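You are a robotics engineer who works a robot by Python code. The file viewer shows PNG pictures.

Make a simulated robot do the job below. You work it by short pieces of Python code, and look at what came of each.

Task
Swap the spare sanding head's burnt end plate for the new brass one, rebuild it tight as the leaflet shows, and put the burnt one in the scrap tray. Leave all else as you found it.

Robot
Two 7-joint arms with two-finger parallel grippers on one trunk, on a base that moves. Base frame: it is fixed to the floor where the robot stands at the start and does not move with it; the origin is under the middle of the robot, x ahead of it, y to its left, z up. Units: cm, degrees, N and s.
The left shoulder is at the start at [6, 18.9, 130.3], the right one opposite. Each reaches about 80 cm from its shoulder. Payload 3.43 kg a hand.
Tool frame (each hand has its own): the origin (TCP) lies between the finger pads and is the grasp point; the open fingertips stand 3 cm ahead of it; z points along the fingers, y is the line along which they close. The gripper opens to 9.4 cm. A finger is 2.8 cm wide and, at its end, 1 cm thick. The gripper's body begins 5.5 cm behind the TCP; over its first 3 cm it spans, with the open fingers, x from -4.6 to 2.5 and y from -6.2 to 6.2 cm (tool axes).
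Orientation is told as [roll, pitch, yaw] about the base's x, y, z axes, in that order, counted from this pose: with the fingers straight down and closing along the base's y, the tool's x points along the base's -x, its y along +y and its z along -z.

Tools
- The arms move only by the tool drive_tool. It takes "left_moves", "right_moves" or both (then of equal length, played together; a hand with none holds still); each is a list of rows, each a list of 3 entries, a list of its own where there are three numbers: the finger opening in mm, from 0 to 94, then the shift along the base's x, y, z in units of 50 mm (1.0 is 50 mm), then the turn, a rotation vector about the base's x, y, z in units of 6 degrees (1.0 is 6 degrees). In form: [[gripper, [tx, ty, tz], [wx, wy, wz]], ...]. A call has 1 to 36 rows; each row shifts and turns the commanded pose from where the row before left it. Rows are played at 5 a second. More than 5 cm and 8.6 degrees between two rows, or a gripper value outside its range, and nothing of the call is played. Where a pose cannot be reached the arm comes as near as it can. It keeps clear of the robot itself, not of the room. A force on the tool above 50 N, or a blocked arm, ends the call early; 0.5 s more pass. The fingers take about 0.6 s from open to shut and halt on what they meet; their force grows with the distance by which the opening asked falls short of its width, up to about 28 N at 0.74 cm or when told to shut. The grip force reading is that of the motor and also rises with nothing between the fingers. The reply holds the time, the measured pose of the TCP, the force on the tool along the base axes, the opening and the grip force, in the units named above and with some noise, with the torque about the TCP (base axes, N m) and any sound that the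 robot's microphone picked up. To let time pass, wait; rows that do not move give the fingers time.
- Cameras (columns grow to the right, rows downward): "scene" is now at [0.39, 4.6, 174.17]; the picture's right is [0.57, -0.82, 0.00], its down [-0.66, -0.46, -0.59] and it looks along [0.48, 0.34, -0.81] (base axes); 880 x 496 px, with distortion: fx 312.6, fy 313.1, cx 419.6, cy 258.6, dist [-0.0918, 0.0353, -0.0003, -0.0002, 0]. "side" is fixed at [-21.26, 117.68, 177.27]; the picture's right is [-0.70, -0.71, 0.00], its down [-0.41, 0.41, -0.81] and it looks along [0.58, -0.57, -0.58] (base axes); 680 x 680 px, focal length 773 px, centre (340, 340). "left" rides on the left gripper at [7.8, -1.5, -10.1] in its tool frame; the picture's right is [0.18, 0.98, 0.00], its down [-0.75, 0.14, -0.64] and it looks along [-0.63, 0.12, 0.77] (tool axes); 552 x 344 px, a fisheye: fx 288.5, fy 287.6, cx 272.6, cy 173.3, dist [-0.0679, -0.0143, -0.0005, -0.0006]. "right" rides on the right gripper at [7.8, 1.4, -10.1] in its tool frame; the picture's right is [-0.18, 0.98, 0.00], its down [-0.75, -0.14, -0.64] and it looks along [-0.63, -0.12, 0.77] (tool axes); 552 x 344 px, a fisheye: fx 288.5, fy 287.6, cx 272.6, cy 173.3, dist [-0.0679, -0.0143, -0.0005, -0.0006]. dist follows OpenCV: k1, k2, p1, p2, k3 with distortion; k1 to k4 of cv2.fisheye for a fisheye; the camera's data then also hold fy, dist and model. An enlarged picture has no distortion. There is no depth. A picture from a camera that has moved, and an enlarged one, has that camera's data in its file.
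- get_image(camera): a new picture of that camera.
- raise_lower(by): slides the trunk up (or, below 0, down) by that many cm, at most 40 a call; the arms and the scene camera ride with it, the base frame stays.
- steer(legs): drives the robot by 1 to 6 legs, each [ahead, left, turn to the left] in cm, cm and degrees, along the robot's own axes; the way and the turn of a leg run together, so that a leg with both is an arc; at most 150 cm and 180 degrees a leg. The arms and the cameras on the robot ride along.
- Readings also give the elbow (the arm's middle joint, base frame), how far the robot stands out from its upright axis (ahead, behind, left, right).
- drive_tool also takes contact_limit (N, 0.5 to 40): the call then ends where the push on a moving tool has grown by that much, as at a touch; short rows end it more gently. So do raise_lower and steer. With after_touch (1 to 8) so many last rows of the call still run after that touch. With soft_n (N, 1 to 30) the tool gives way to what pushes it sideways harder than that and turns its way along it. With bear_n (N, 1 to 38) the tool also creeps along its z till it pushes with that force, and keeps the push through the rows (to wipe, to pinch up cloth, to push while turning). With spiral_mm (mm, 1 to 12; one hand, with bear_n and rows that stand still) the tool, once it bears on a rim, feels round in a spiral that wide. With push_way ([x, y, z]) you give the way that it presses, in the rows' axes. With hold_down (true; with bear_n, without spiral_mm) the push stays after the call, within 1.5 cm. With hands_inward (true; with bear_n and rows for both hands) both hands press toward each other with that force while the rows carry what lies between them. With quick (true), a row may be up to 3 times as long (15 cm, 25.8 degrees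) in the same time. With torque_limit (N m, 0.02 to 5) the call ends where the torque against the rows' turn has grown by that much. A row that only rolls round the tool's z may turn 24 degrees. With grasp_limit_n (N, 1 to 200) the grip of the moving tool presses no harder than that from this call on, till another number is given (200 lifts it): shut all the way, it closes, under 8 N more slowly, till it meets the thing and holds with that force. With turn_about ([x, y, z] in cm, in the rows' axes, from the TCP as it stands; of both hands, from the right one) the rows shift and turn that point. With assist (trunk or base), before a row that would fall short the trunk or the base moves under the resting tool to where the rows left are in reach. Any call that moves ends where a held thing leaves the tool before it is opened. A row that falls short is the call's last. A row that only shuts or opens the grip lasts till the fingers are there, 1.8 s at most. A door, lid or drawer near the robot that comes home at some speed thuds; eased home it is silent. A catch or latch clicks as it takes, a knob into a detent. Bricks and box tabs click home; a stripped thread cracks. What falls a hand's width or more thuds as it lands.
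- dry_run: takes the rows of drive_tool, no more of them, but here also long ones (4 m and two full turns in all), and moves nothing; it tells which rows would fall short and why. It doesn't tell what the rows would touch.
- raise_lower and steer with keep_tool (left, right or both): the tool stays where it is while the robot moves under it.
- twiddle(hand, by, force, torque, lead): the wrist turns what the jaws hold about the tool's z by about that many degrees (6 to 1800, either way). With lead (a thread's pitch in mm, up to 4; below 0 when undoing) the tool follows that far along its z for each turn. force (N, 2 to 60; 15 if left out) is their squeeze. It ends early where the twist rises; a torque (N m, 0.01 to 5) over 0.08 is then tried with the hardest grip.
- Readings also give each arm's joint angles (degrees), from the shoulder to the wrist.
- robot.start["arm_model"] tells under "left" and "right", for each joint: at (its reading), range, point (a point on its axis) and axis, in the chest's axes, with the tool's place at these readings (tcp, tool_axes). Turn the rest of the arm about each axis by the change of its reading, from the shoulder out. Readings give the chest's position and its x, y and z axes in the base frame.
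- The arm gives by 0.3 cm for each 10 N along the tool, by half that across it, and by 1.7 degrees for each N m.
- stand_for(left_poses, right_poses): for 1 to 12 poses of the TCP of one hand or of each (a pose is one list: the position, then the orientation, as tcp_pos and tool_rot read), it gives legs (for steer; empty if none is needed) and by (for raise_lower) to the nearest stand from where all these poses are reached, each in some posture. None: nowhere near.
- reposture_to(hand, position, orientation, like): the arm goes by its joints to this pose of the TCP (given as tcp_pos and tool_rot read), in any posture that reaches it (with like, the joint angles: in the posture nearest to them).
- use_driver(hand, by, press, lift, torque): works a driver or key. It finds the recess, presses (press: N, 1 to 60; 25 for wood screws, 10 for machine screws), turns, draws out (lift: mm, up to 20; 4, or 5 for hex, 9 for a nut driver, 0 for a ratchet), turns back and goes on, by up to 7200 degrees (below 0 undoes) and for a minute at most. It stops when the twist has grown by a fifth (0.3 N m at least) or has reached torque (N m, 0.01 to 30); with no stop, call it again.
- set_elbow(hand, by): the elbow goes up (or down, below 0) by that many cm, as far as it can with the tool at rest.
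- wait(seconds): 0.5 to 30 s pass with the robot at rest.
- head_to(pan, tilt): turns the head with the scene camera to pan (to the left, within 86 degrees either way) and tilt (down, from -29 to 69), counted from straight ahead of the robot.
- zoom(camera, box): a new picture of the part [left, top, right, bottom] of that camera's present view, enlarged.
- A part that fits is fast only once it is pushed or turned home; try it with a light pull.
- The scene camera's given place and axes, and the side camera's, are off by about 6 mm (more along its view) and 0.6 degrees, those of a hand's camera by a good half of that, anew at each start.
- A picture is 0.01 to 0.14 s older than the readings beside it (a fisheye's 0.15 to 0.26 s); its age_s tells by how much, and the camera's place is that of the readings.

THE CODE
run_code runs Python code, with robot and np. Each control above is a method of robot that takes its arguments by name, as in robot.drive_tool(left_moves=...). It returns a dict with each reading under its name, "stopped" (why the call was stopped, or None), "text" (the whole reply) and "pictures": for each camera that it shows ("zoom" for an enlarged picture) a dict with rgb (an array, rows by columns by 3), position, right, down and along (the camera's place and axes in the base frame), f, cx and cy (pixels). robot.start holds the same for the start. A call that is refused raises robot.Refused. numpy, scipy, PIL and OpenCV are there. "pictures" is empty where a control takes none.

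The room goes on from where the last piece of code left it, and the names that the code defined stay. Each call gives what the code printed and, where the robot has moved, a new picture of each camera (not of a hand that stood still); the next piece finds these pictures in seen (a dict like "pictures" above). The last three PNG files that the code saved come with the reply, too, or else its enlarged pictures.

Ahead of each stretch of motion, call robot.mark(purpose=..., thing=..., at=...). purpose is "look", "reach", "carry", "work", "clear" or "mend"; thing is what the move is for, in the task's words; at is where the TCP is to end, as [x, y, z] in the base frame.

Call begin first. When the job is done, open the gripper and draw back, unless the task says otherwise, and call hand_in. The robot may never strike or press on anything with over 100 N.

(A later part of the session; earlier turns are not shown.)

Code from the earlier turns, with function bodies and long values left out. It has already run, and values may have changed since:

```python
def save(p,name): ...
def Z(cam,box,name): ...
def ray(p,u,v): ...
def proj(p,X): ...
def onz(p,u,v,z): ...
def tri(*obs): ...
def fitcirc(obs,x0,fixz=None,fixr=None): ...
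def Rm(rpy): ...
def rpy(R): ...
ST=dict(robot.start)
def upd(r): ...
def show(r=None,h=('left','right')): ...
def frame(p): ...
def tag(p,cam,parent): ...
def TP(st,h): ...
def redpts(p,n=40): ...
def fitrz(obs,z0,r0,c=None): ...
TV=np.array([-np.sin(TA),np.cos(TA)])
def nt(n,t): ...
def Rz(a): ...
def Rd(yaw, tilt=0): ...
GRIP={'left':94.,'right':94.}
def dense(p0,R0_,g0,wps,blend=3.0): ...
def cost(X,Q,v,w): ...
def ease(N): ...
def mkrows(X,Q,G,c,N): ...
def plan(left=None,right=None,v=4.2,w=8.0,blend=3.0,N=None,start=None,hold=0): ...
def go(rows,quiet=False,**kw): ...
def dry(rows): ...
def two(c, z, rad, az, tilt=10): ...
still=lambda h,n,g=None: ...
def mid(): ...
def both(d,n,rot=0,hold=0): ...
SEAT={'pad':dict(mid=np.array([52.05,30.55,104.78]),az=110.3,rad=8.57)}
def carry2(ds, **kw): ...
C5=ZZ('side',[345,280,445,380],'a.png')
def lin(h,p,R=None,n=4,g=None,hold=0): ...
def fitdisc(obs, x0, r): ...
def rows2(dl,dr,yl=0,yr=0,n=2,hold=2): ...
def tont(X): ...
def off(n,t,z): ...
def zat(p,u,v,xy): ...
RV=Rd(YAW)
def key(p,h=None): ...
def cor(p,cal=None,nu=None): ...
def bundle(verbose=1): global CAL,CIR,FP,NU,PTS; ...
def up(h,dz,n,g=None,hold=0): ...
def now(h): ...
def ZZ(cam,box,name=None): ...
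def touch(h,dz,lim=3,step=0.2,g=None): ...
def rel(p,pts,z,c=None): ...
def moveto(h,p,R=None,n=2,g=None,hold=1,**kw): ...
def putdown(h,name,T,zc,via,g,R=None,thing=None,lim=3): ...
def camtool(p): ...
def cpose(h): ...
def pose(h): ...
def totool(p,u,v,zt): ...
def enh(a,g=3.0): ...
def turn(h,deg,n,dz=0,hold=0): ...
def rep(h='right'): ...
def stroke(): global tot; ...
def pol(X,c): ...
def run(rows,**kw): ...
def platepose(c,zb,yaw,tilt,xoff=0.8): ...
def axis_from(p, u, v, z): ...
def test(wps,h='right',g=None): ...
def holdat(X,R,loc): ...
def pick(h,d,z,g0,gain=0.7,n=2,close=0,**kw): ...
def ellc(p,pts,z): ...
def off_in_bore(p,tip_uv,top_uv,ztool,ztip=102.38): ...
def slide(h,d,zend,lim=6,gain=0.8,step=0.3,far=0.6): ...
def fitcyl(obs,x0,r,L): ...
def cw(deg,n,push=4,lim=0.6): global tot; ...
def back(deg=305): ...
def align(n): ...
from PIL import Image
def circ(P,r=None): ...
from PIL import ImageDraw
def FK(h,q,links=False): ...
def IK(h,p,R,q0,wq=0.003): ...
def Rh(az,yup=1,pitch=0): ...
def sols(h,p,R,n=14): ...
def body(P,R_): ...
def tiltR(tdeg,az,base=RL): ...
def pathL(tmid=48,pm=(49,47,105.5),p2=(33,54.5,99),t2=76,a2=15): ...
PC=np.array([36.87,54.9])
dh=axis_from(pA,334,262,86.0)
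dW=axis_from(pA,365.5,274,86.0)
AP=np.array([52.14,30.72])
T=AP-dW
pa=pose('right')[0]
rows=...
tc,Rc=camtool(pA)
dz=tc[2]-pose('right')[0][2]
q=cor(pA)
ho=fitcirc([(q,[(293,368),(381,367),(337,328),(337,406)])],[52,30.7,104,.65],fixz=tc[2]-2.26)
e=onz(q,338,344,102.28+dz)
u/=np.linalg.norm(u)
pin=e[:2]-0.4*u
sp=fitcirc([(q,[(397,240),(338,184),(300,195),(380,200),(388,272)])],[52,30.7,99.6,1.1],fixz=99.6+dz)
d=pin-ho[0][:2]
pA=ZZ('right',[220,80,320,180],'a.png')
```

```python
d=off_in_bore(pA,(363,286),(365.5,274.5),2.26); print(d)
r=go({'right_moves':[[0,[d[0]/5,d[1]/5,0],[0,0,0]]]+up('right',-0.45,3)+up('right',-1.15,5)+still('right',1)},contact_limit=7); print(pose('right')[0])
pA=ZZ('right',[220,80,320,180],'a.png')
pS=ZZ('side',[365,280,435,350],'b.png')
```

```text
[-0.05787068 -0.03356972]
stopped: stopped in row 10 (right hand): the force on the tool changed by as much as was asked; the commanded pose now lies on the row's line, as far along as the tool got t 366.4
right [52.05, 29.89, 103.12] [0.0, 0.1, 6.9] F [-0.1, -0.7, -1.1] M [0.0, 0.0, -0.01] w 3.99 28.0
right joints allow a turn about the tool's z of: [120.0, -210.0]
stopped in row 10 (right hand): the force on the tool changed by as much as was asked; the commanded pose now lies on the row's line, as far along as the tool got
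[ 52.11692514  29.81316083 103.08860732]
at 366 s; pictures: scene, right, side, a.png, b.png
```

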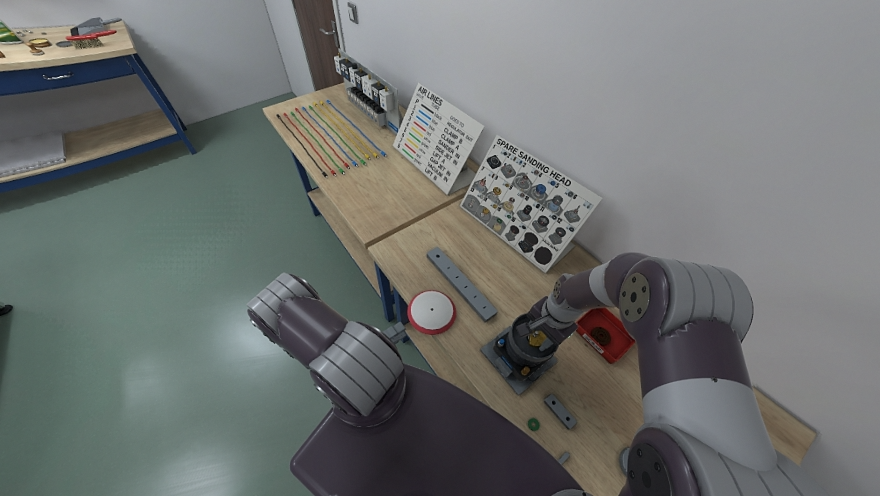

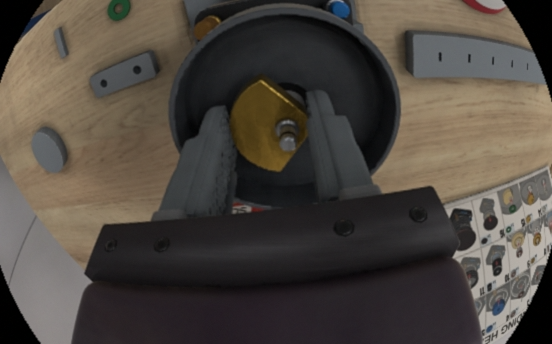

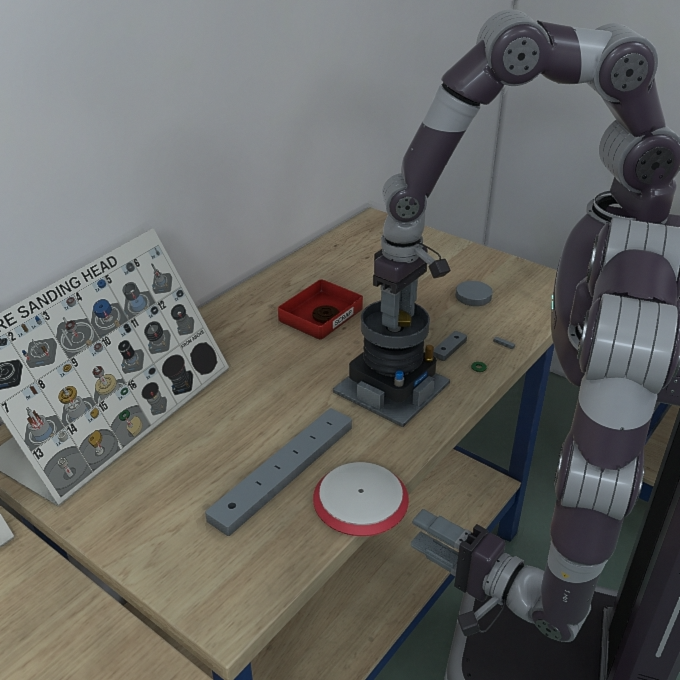

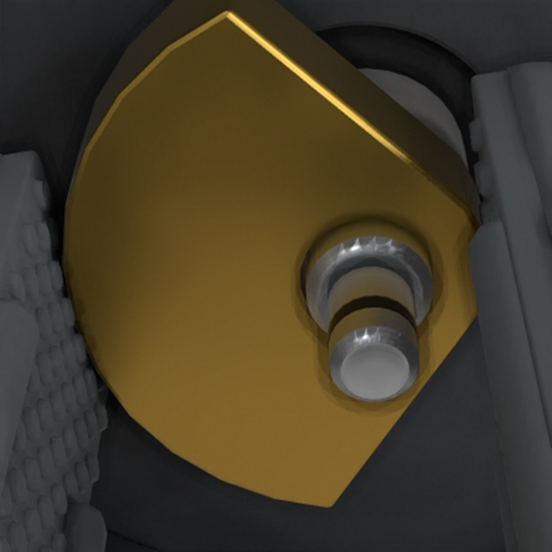

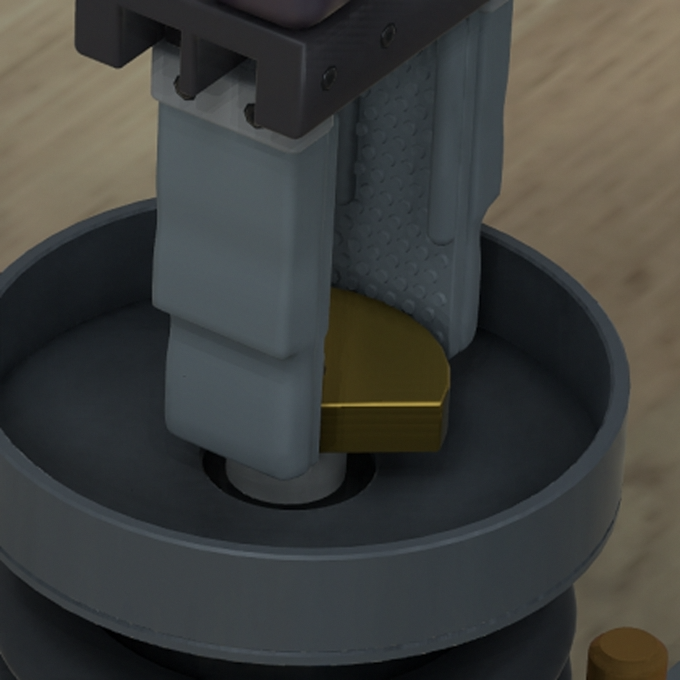

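```python
robot.mark(purpose='reach',thing='washer',at=[44.25,14.2,88.1])
pa=pose('right')[0]; GRIP['right']=50
WP=np.array([44.25,14.2])
rows=plan(right=[(np.r_[pa[:2],107.3],RV,50),(np.array([46.5,19,106.5]),RV,44),(np.r_[WP,99],RV,44),(np.r_[WP,89.8],RV,44)],blend=2.5,v=3.8,hold=2)
rows['right_moves']=still('right',2,50)+rows['right_moves']
r=run(rows); print(pose('right')[0])
pA=ZZ('right',[220,60,320,160],'a.png')
pS=ZZ('side',[345,280,445,380],'b.png')
Image.fromarray(np.hstack([pS['rgb'],C5['rgb']])).save('b.png')
```

```text
stopped: None t 369.7
right [44.01, 14.19, 89.73] [0.1, 0.1, 6.9] F [0.4, -1.1, 0.0] M [-0.01, 0.01, 0.03] w 4.42 0.0
right joints allow a turn about the tool's z of: [300.0, -200.0]
[44.10546171 14.21797229 89.65444471]
at 370 s; pictures: scene, right, side, a.png, b.png
```

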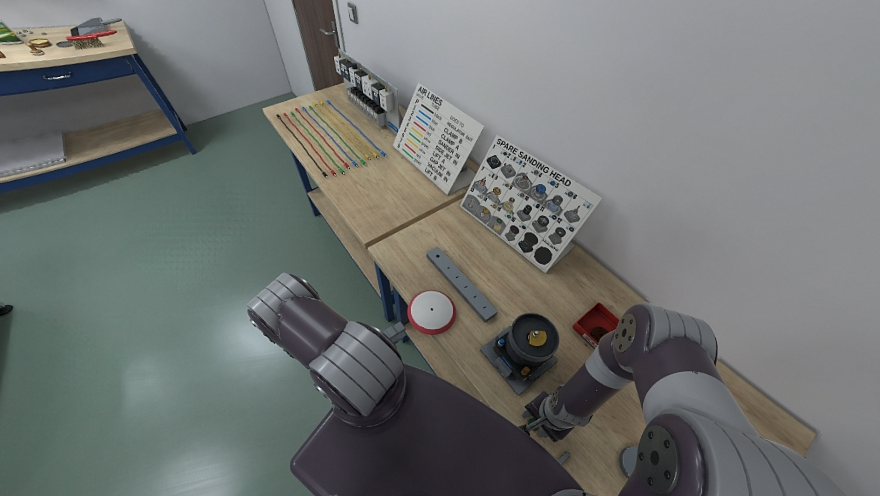

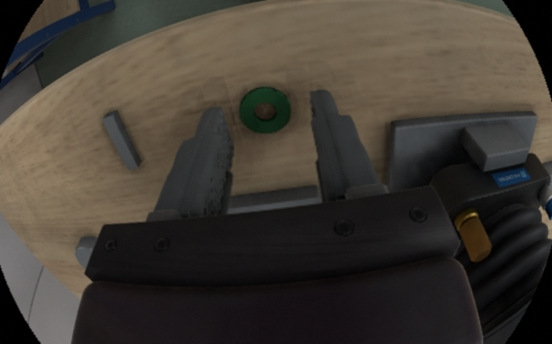

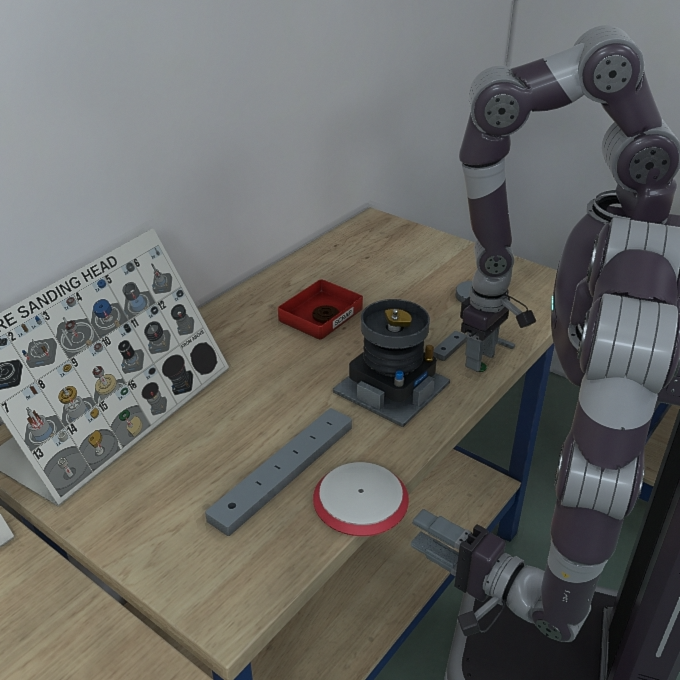

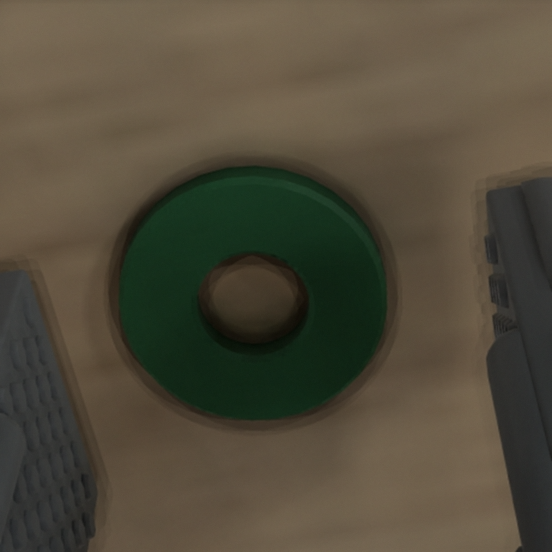

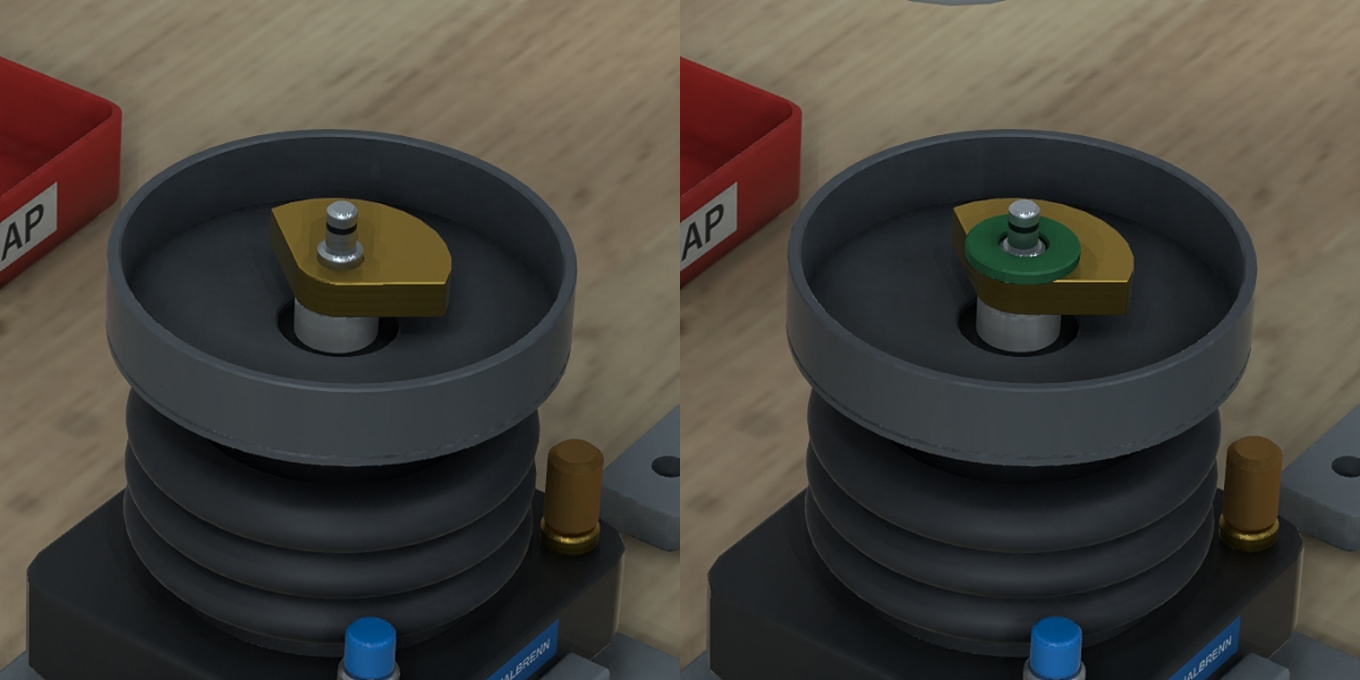

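```python
d=axis_from(pA,253,301,85.4); print(d)
z0=pose('right')[0][2]
rows=[[40,[d[0]*.8/10,d[1]*.8/10,-(z0-88.45)/10],[0,0,0]]]*2+up('right',-0.52,3,40)+still('right',1,40)
r=go({'right_moves':rows},contact_limit=3); print(pose('right')[0])
if pose('right')[0][2]<88.12:
    r=go({'right_moves':still('right',2,0)},grasp_limit_n=18); print(pose('right')[0])
pA=ZZ('right',[220,70,320,170],'a.png')
```

```text
[ 0.04591428 -0.27089671]
stopped: None t 371.2
right [44.26, 14.2, 88.04] [0.0, 0.1, 6.9] F [0.8, -0.2, 0.6] M [-0.03, -0.01, 0.0] w 3.98 0.0
right joints allow a turn about the tool's z of: [160.0, -200.0]
[44.23750431 14.11400518 88.00600548]
stopped: None t 372.5
right [44.27, 14.17, 88.08] [-0.1, 0.1, 7.0] F [-0.2, 0.6, 1.2] M [0.03, -0.01, 0.01] w 2.88 16.2
right joints allow a turn about the tool's z of: [170.0, -200.0]
[44.24418543 14.08326101 88.04781276]
at 373 s; pictures: scene, right, side, a.png
```

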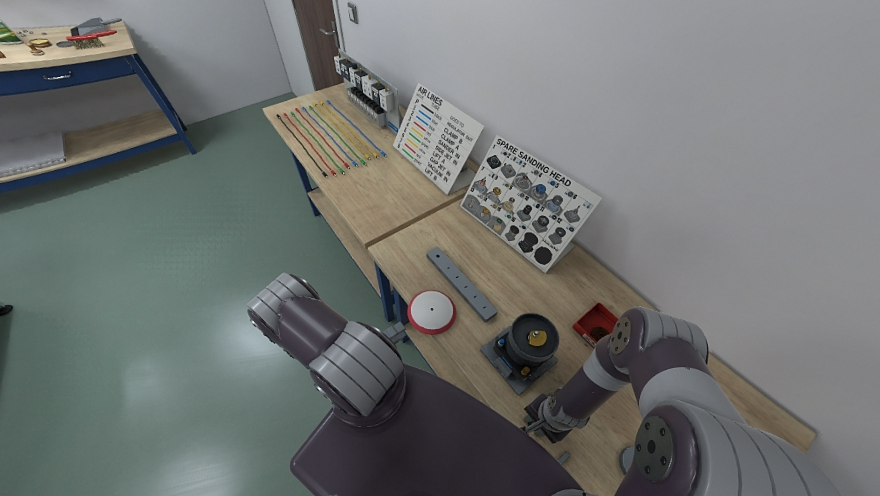

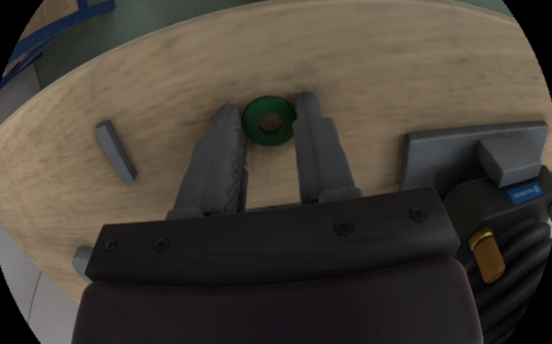

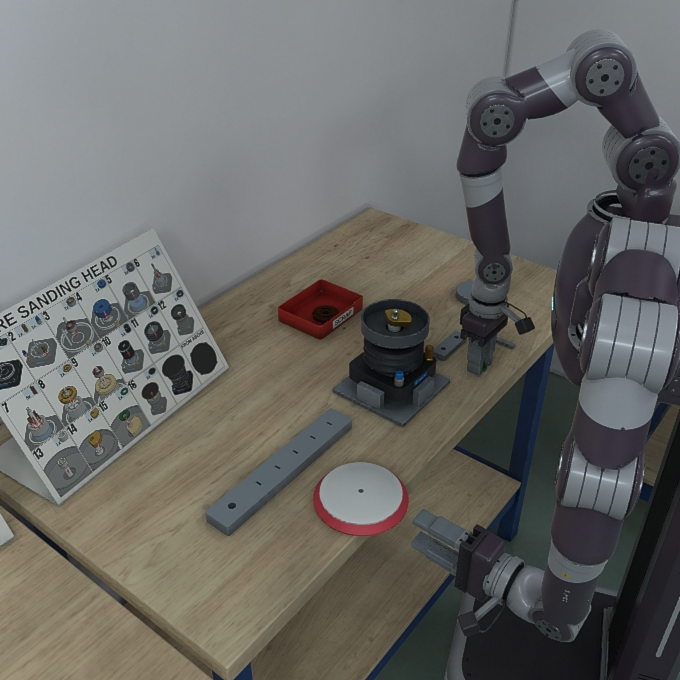

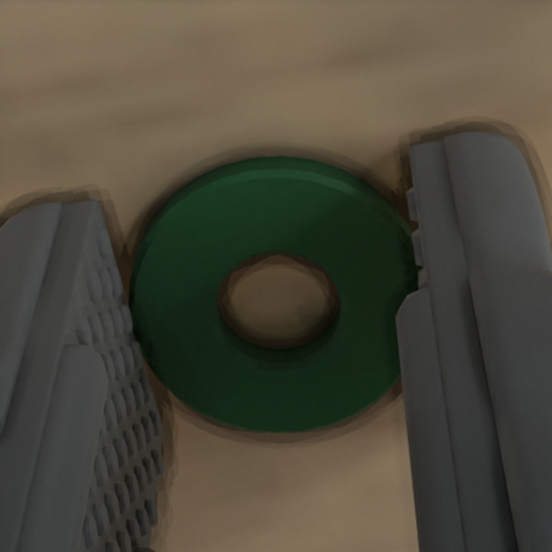

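```python
dW=axis_from(pA,279,306,85.4); print(dW)
AP=np.array([52.12,30.72]); T=AP-dW
robot.mark(purpose='carry',thing='washer',at=[T[0],T[1],103.85])
pa=pose('right')[0]
rows=plan(right=[(pa+[0,0,10],RV,0),(np.array([47,20,106.8]),RV,0),(np.r_[T,107.2],RV,0),(np.r_[T,105.85],RV,0)],blend=3,v=3.4,hold=2)
r=run(rows); print(pose('right')[0],T)
pA=ZZ('right',[220,70,320,170],'a.png')
pS=ZZ('side',[365,270,435,340],'b.png')
```

```text
[-0.10490175  0.02805319]
stopped: None t 375.4
right [52.3, 30.58, 105.89] [0.1, -0.1, 7.1] F [0.0, -0.1, -0.1] M [0.02, -0.01, -0.02] w 2.88 16.5
right joints allow a turn about the tool's z of: [120.0, -210.0]
[ 52.30868752  30.56864463 105.89440829] [52.22490175 30.69194681]
at 375 s; pictures: scene, right, side, a.png, b.png
```

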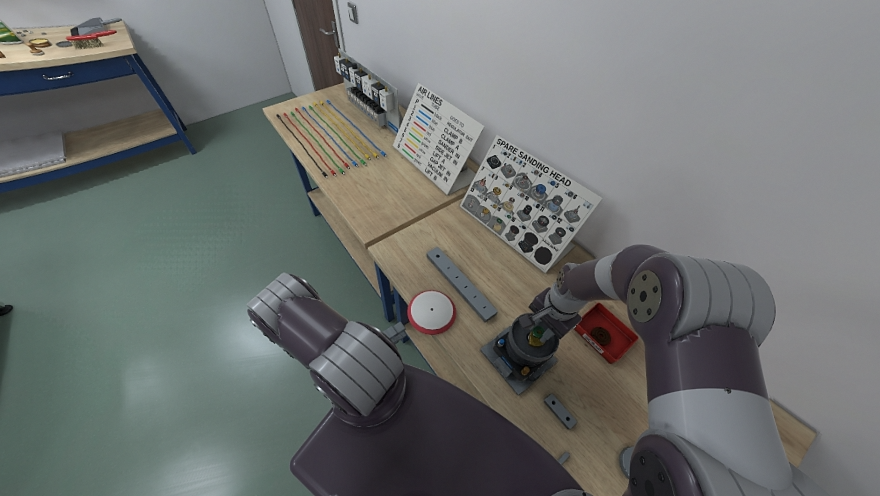

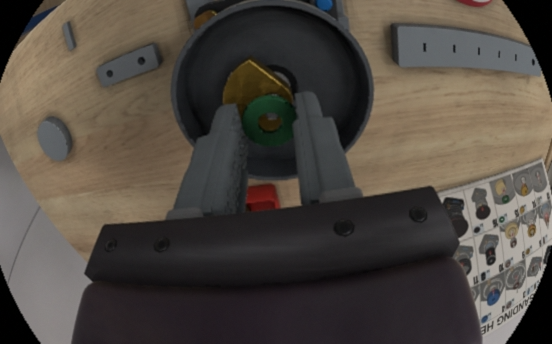

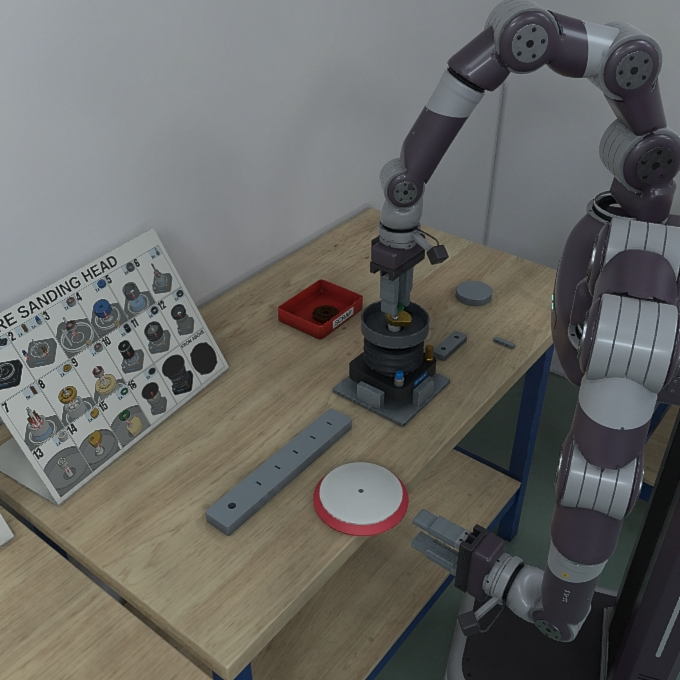

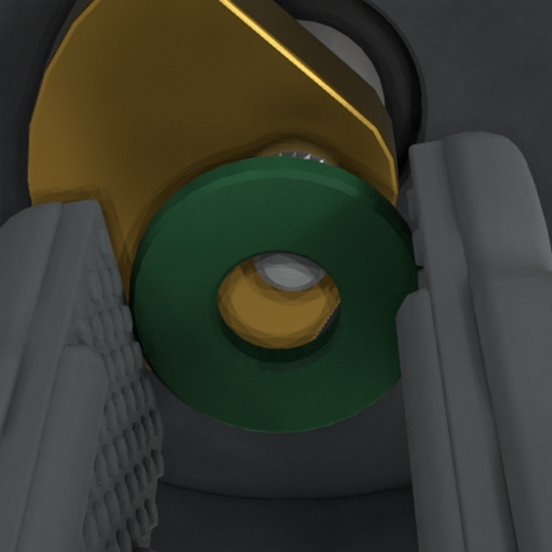

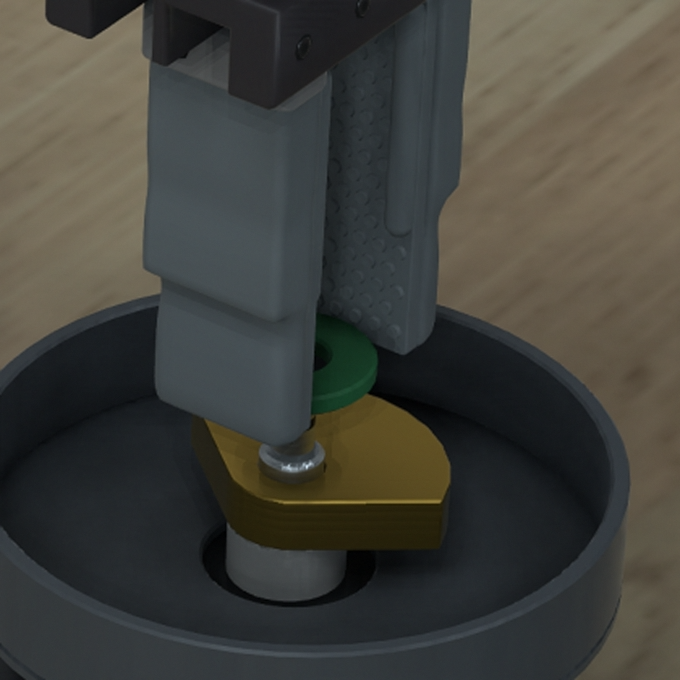

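```python
d=off_in_bore(pA,(291,261),(279,306),2.65); print(d)
r=go({'right_moves':[[0,[d[0]*.8/5,d[1]*.8/5,-.1/5],[0,0,0]]]+up('right',-1.3,4)+still('right',1)},contact_limit=4); print(pose('right')[0])
pA=ZZ('right',[220,70,320,170],'a.png')
```

```text
[-0.0207498   0.11981141]
stopped: None t 377.0
right [52.25, 30.72, 104.59] [0.0, -0.1, 7.1] F [-0.2, -0.6, -0.4] M [0.01, -0.03, 0.0] w 2.88 16.5
right joints allow a turn about the tool's z of: [120.0, -210.0]
[ 52.28661284  30.75618024 104.4839298 ]
at 377 s; pictures: scene, right, side, a.png
```

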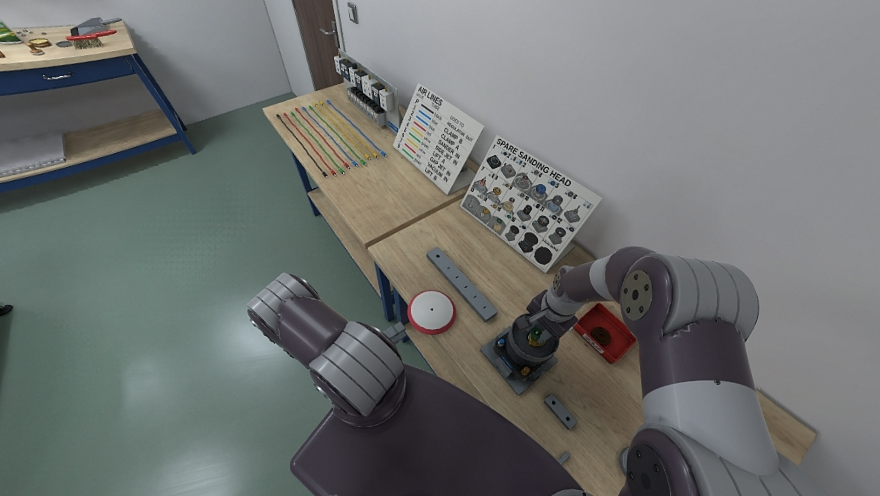

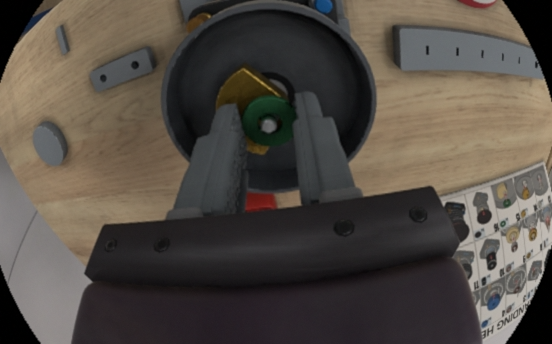

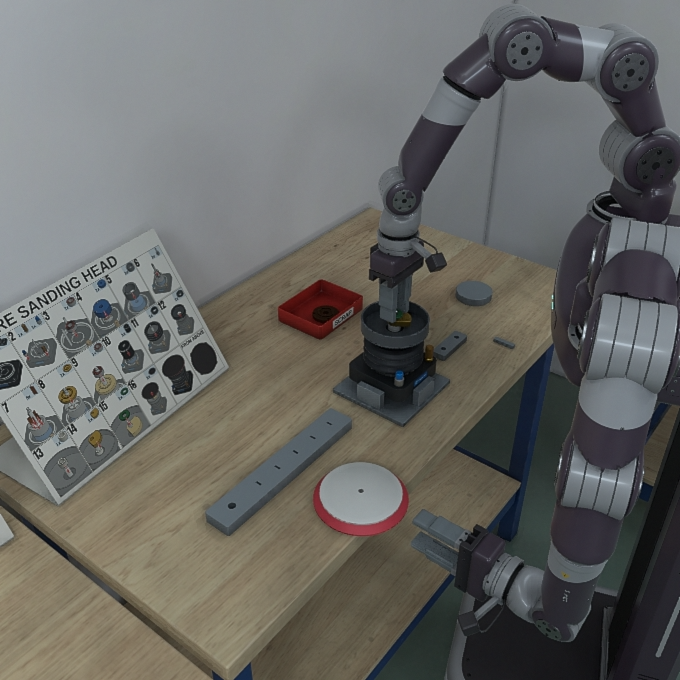

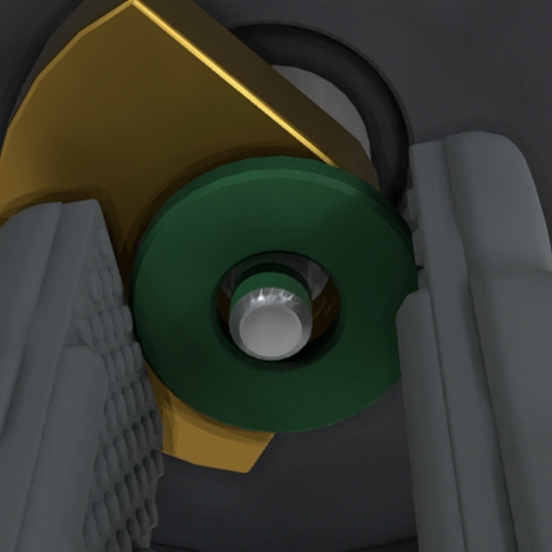

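```python
d=off_in_bore(pA,(270,331),(279,306),2.65); print(d)
r=go({'right_moves':[[0,[d[0]/5,d[1]/5,-.1/5],[0,0,0]]]+up('right',-0.75,4)+still('right',1)},contact_limit=5); print(pose('right')[0])
pA=ZZ('right',[220,70,320,170],'a.png')
pS=ZZ('side',[365,280,435,350],'b.png')
```

```text
[-0.04762761 -0.07974822]
stopped: stopped in row 4 (right hand): the force on the tool changed by as much as was asked; the commanded pose now lies on the row's line, as far along as the tool got t 378.3
right [52.19, 30.69, 104.29] [0.1, 0.0, 7.1] F [-1.4, 1.6, 1.5] M [-0.01, 0.02, -0.01] w 2.88 16.1
right joints allow a turn about the tool's z of: [120.0, -210.0]
stopped in row 4 (right hand): the force on the tool changed by as much as was asked; the commanded pose now lies on the row's line, as far along as the tool got
[ 52.254892    30.68088523 104.19047746]
at 378 s; pictures: scene, right, side, a.png, b.png
```

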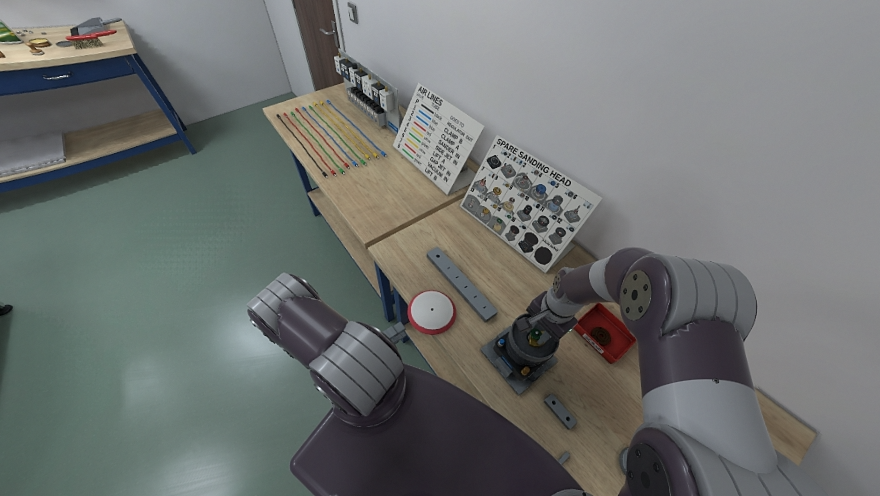

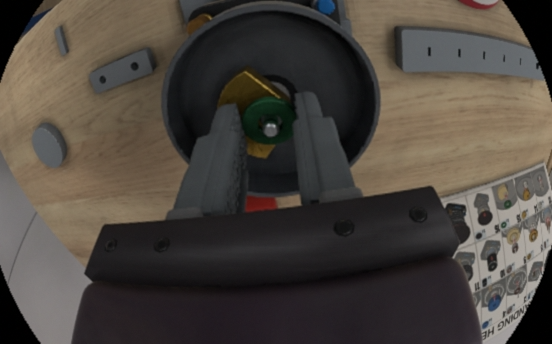

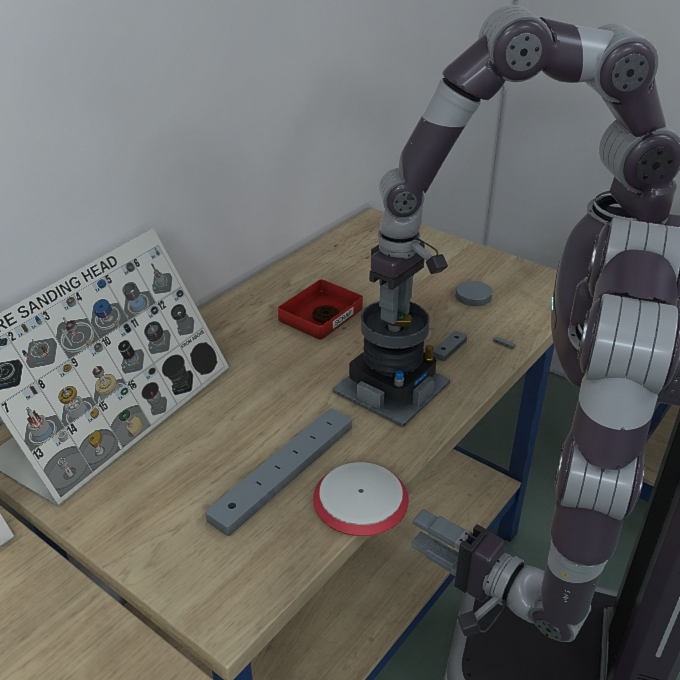

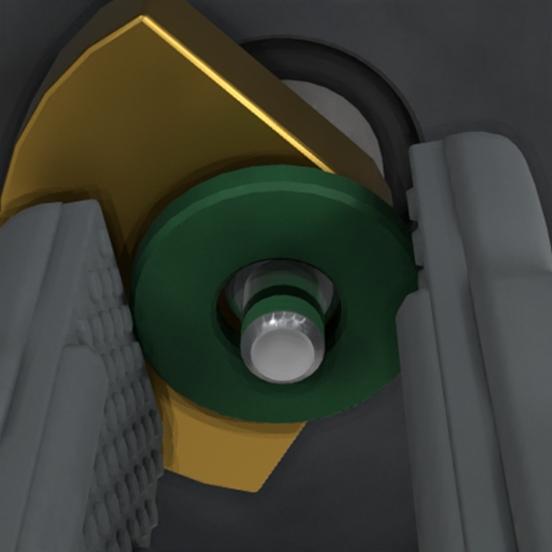

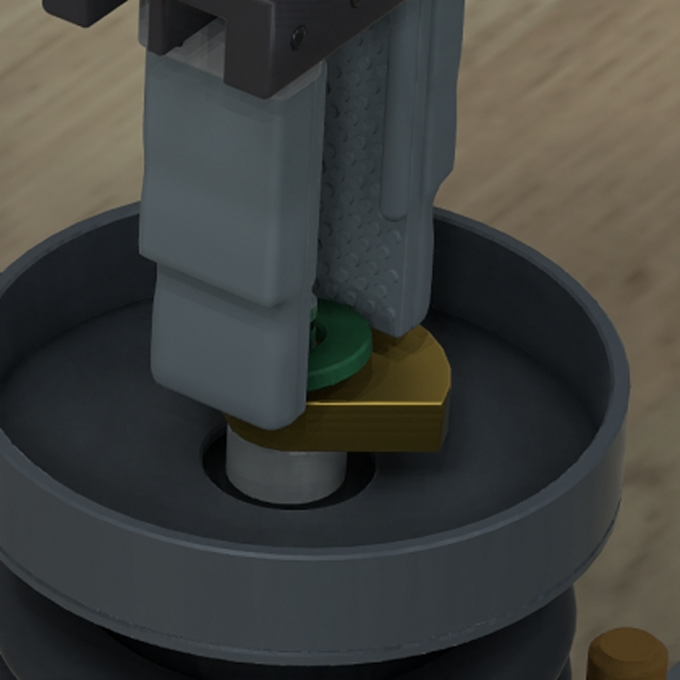

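```python
r=go({'right_moves':[[0,[-0.09/5,0.05/5,0],[0,0,0]]]+still('right',1)+up('right',-0.45,4)+still('right',1)},contact_limit=5); print(pose('right')[0])
pA=ZZ('right',[220,70,320,170],'a.png')
pS=ZZ('side',[365,280,435,350],'b.png')
```

```text
stopped: stopped in row 6 (right hand): the force on the tool changed by as much as was asked; the commanded pose now lies on the row's line, as far along as the tool got t 380.1
right [52.14, 30.71, 104.24] [0.0, 0.0, 7.1] F [-0.2, -0.1, -0.9] M [0.02, 0.01, 0.0] w 2.87 16.3
right joints allow a turn about the tool's z of: [120.0, -210.0]
stopped in row 6 (right hand): the force on the tool changed by as much as was asked; the commanded pose now lies on the row's line, as far along as the tool got
[ 52.20660628  30.69823212 104.13821371]
at 380 s; pictures: scene, side, a.png, b.png
```

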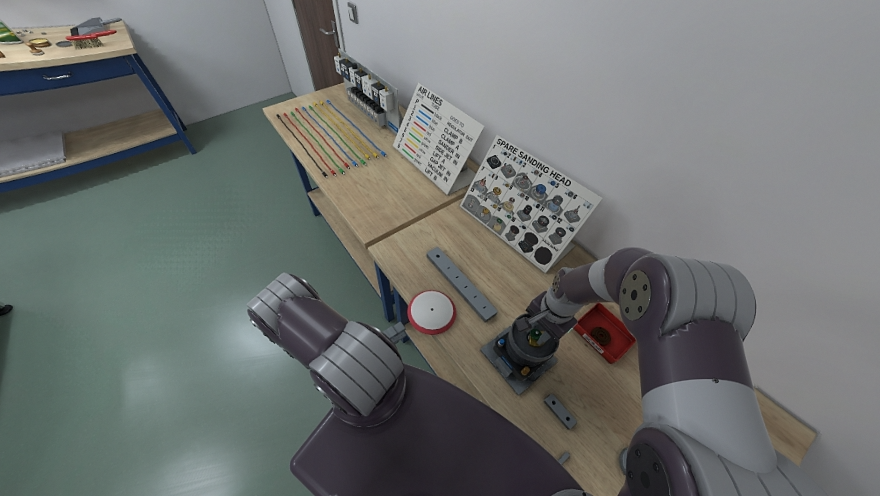

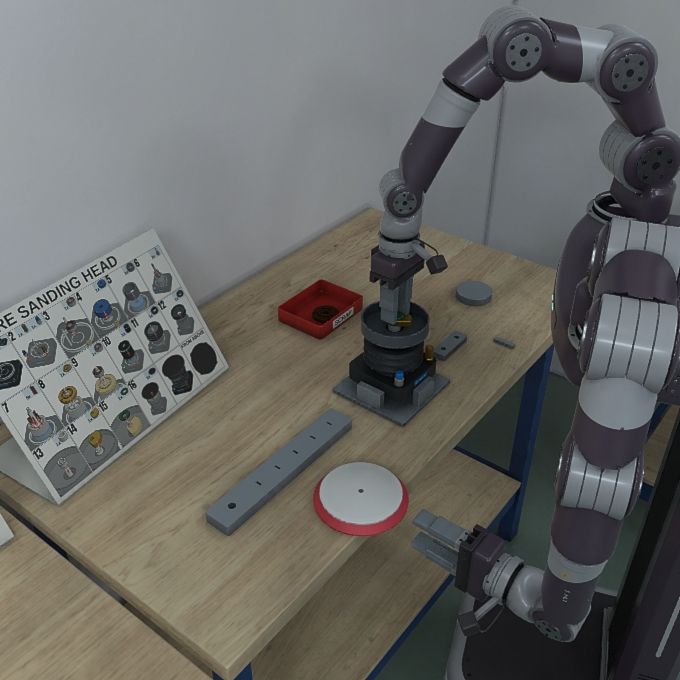

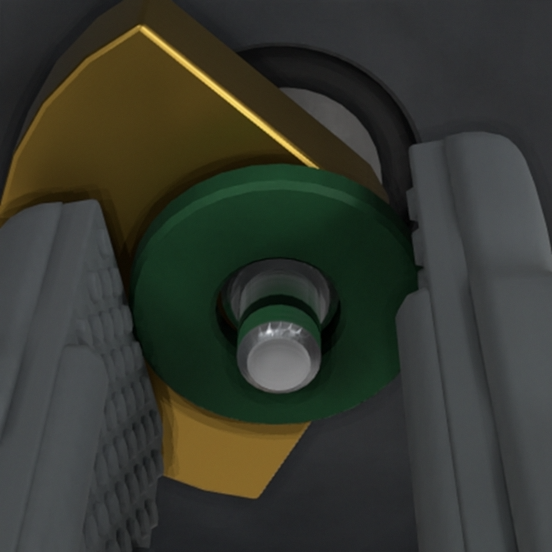

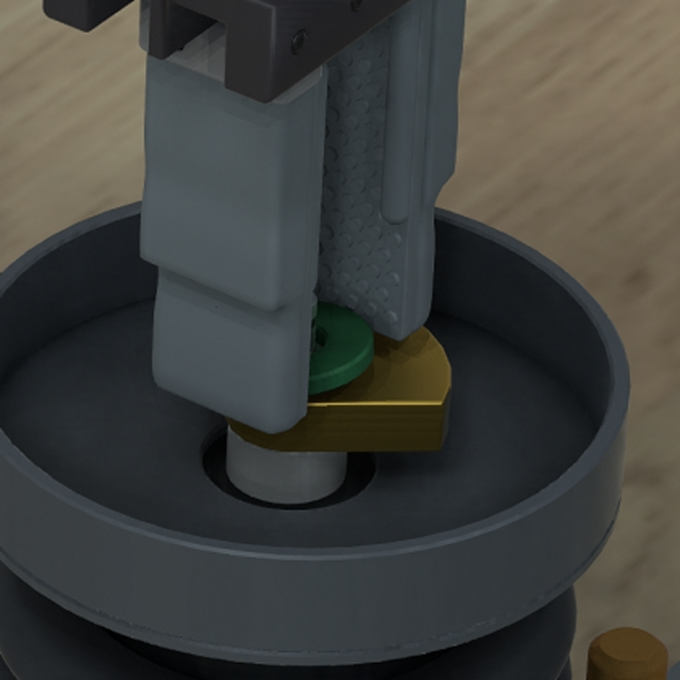

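```python
r=go({'right_moves':still('right',1,33)+still('right',2,38)},grasp_limit_n=200); print(pose('right')[0])
pA=ZZ('right',[220,70,320,170],'a.png')
pS=ZZ('side',[365,280,435,350],'b.png')
save(SEAT['washer']['pic'],'c.png')
```

```text
stopped: None t 380.8
right [52.07, 30.64, 104.1] [0.0, 0.0, 7.0] F [-0.3, 0.5, -0.5] M [0.0, 0.0, 0.01] w 3.81 0.1
right joints allow a turn about the tool's z of: [120.0, -210.0]
[ 52.14269756  30.66535523 104.06631941]
at 381 s; pictures: scene, right, side, a.png, b.png, c.png
```

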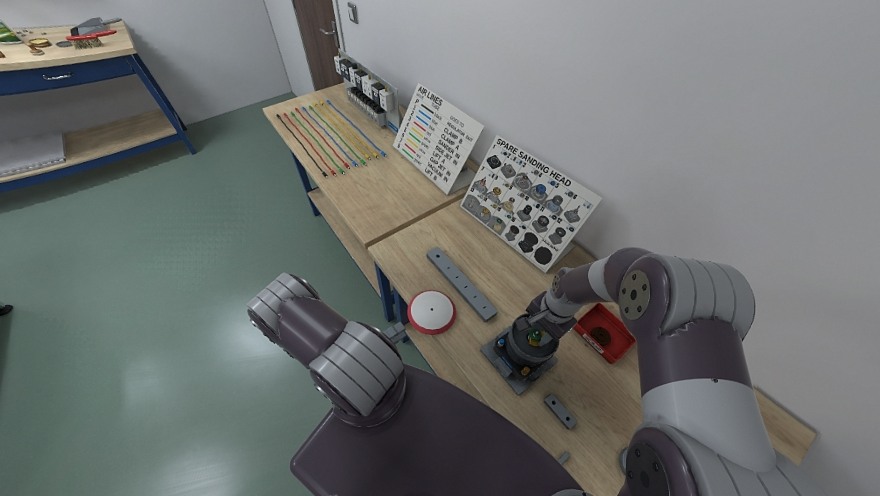

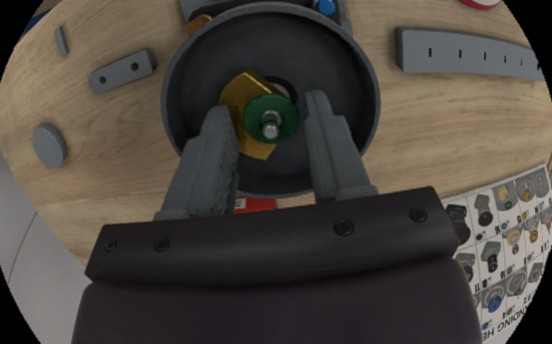

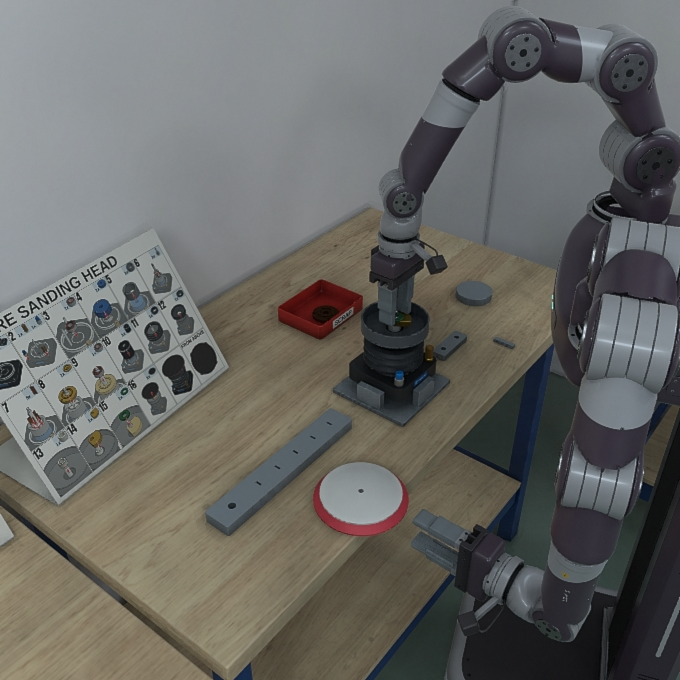

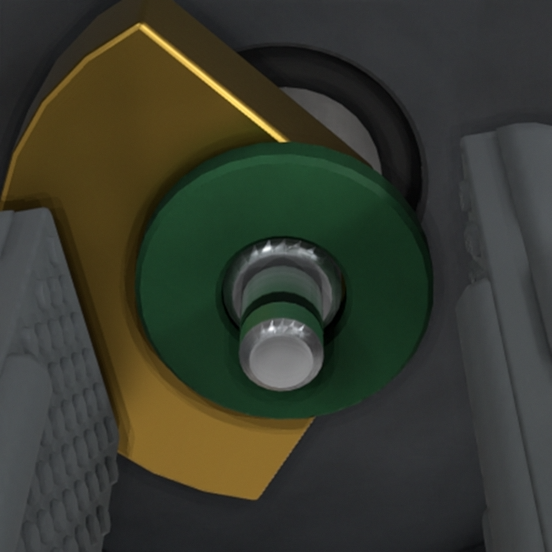

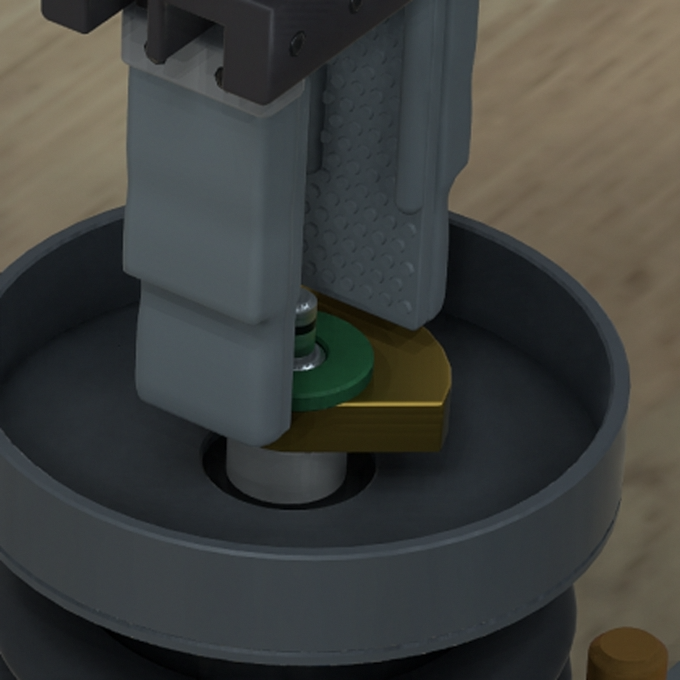

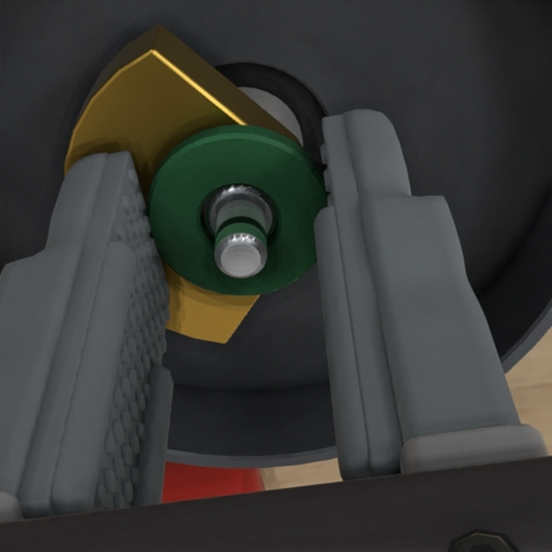

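```python
pA=ZZ('left',[190,0,370,180],'a.png')
pS=ZZ('side',[300,440,500,640],'b.png')
print(pose('left')[0],ST['left_tcp_pos'],camtool(pA)[0],cor(pA)['position'])
q=cor(pA); im=Image.fromarray(pA['rgb']); dd=ImageDraw.Draw(im)
for z,r_,col in((85.0,7.5,'yellow'),(86.6,6.55,'cyan')):
    P=np.array([np.r_[PC+r_*np.array([np.cos(a),np.sin(a)]),z] for a in np.radians(np.arange(110,280,10))])
    for u,v in np.array(proj(q,P)).reshape(-1,2): dd.ellipse([u-1,v-1,u+1,v+1],fill=col)
im.resize((1104,1104)).save('a.png')
```

```text
[23.20161369 53.36363581 85.91577642] [23.13, 53.36, 85.92] [23.27322738 53.36727162 85.91155283] [12.23151355 60.62071012 84.24637624]
at 381 s; pictures: b.png, a.png
```

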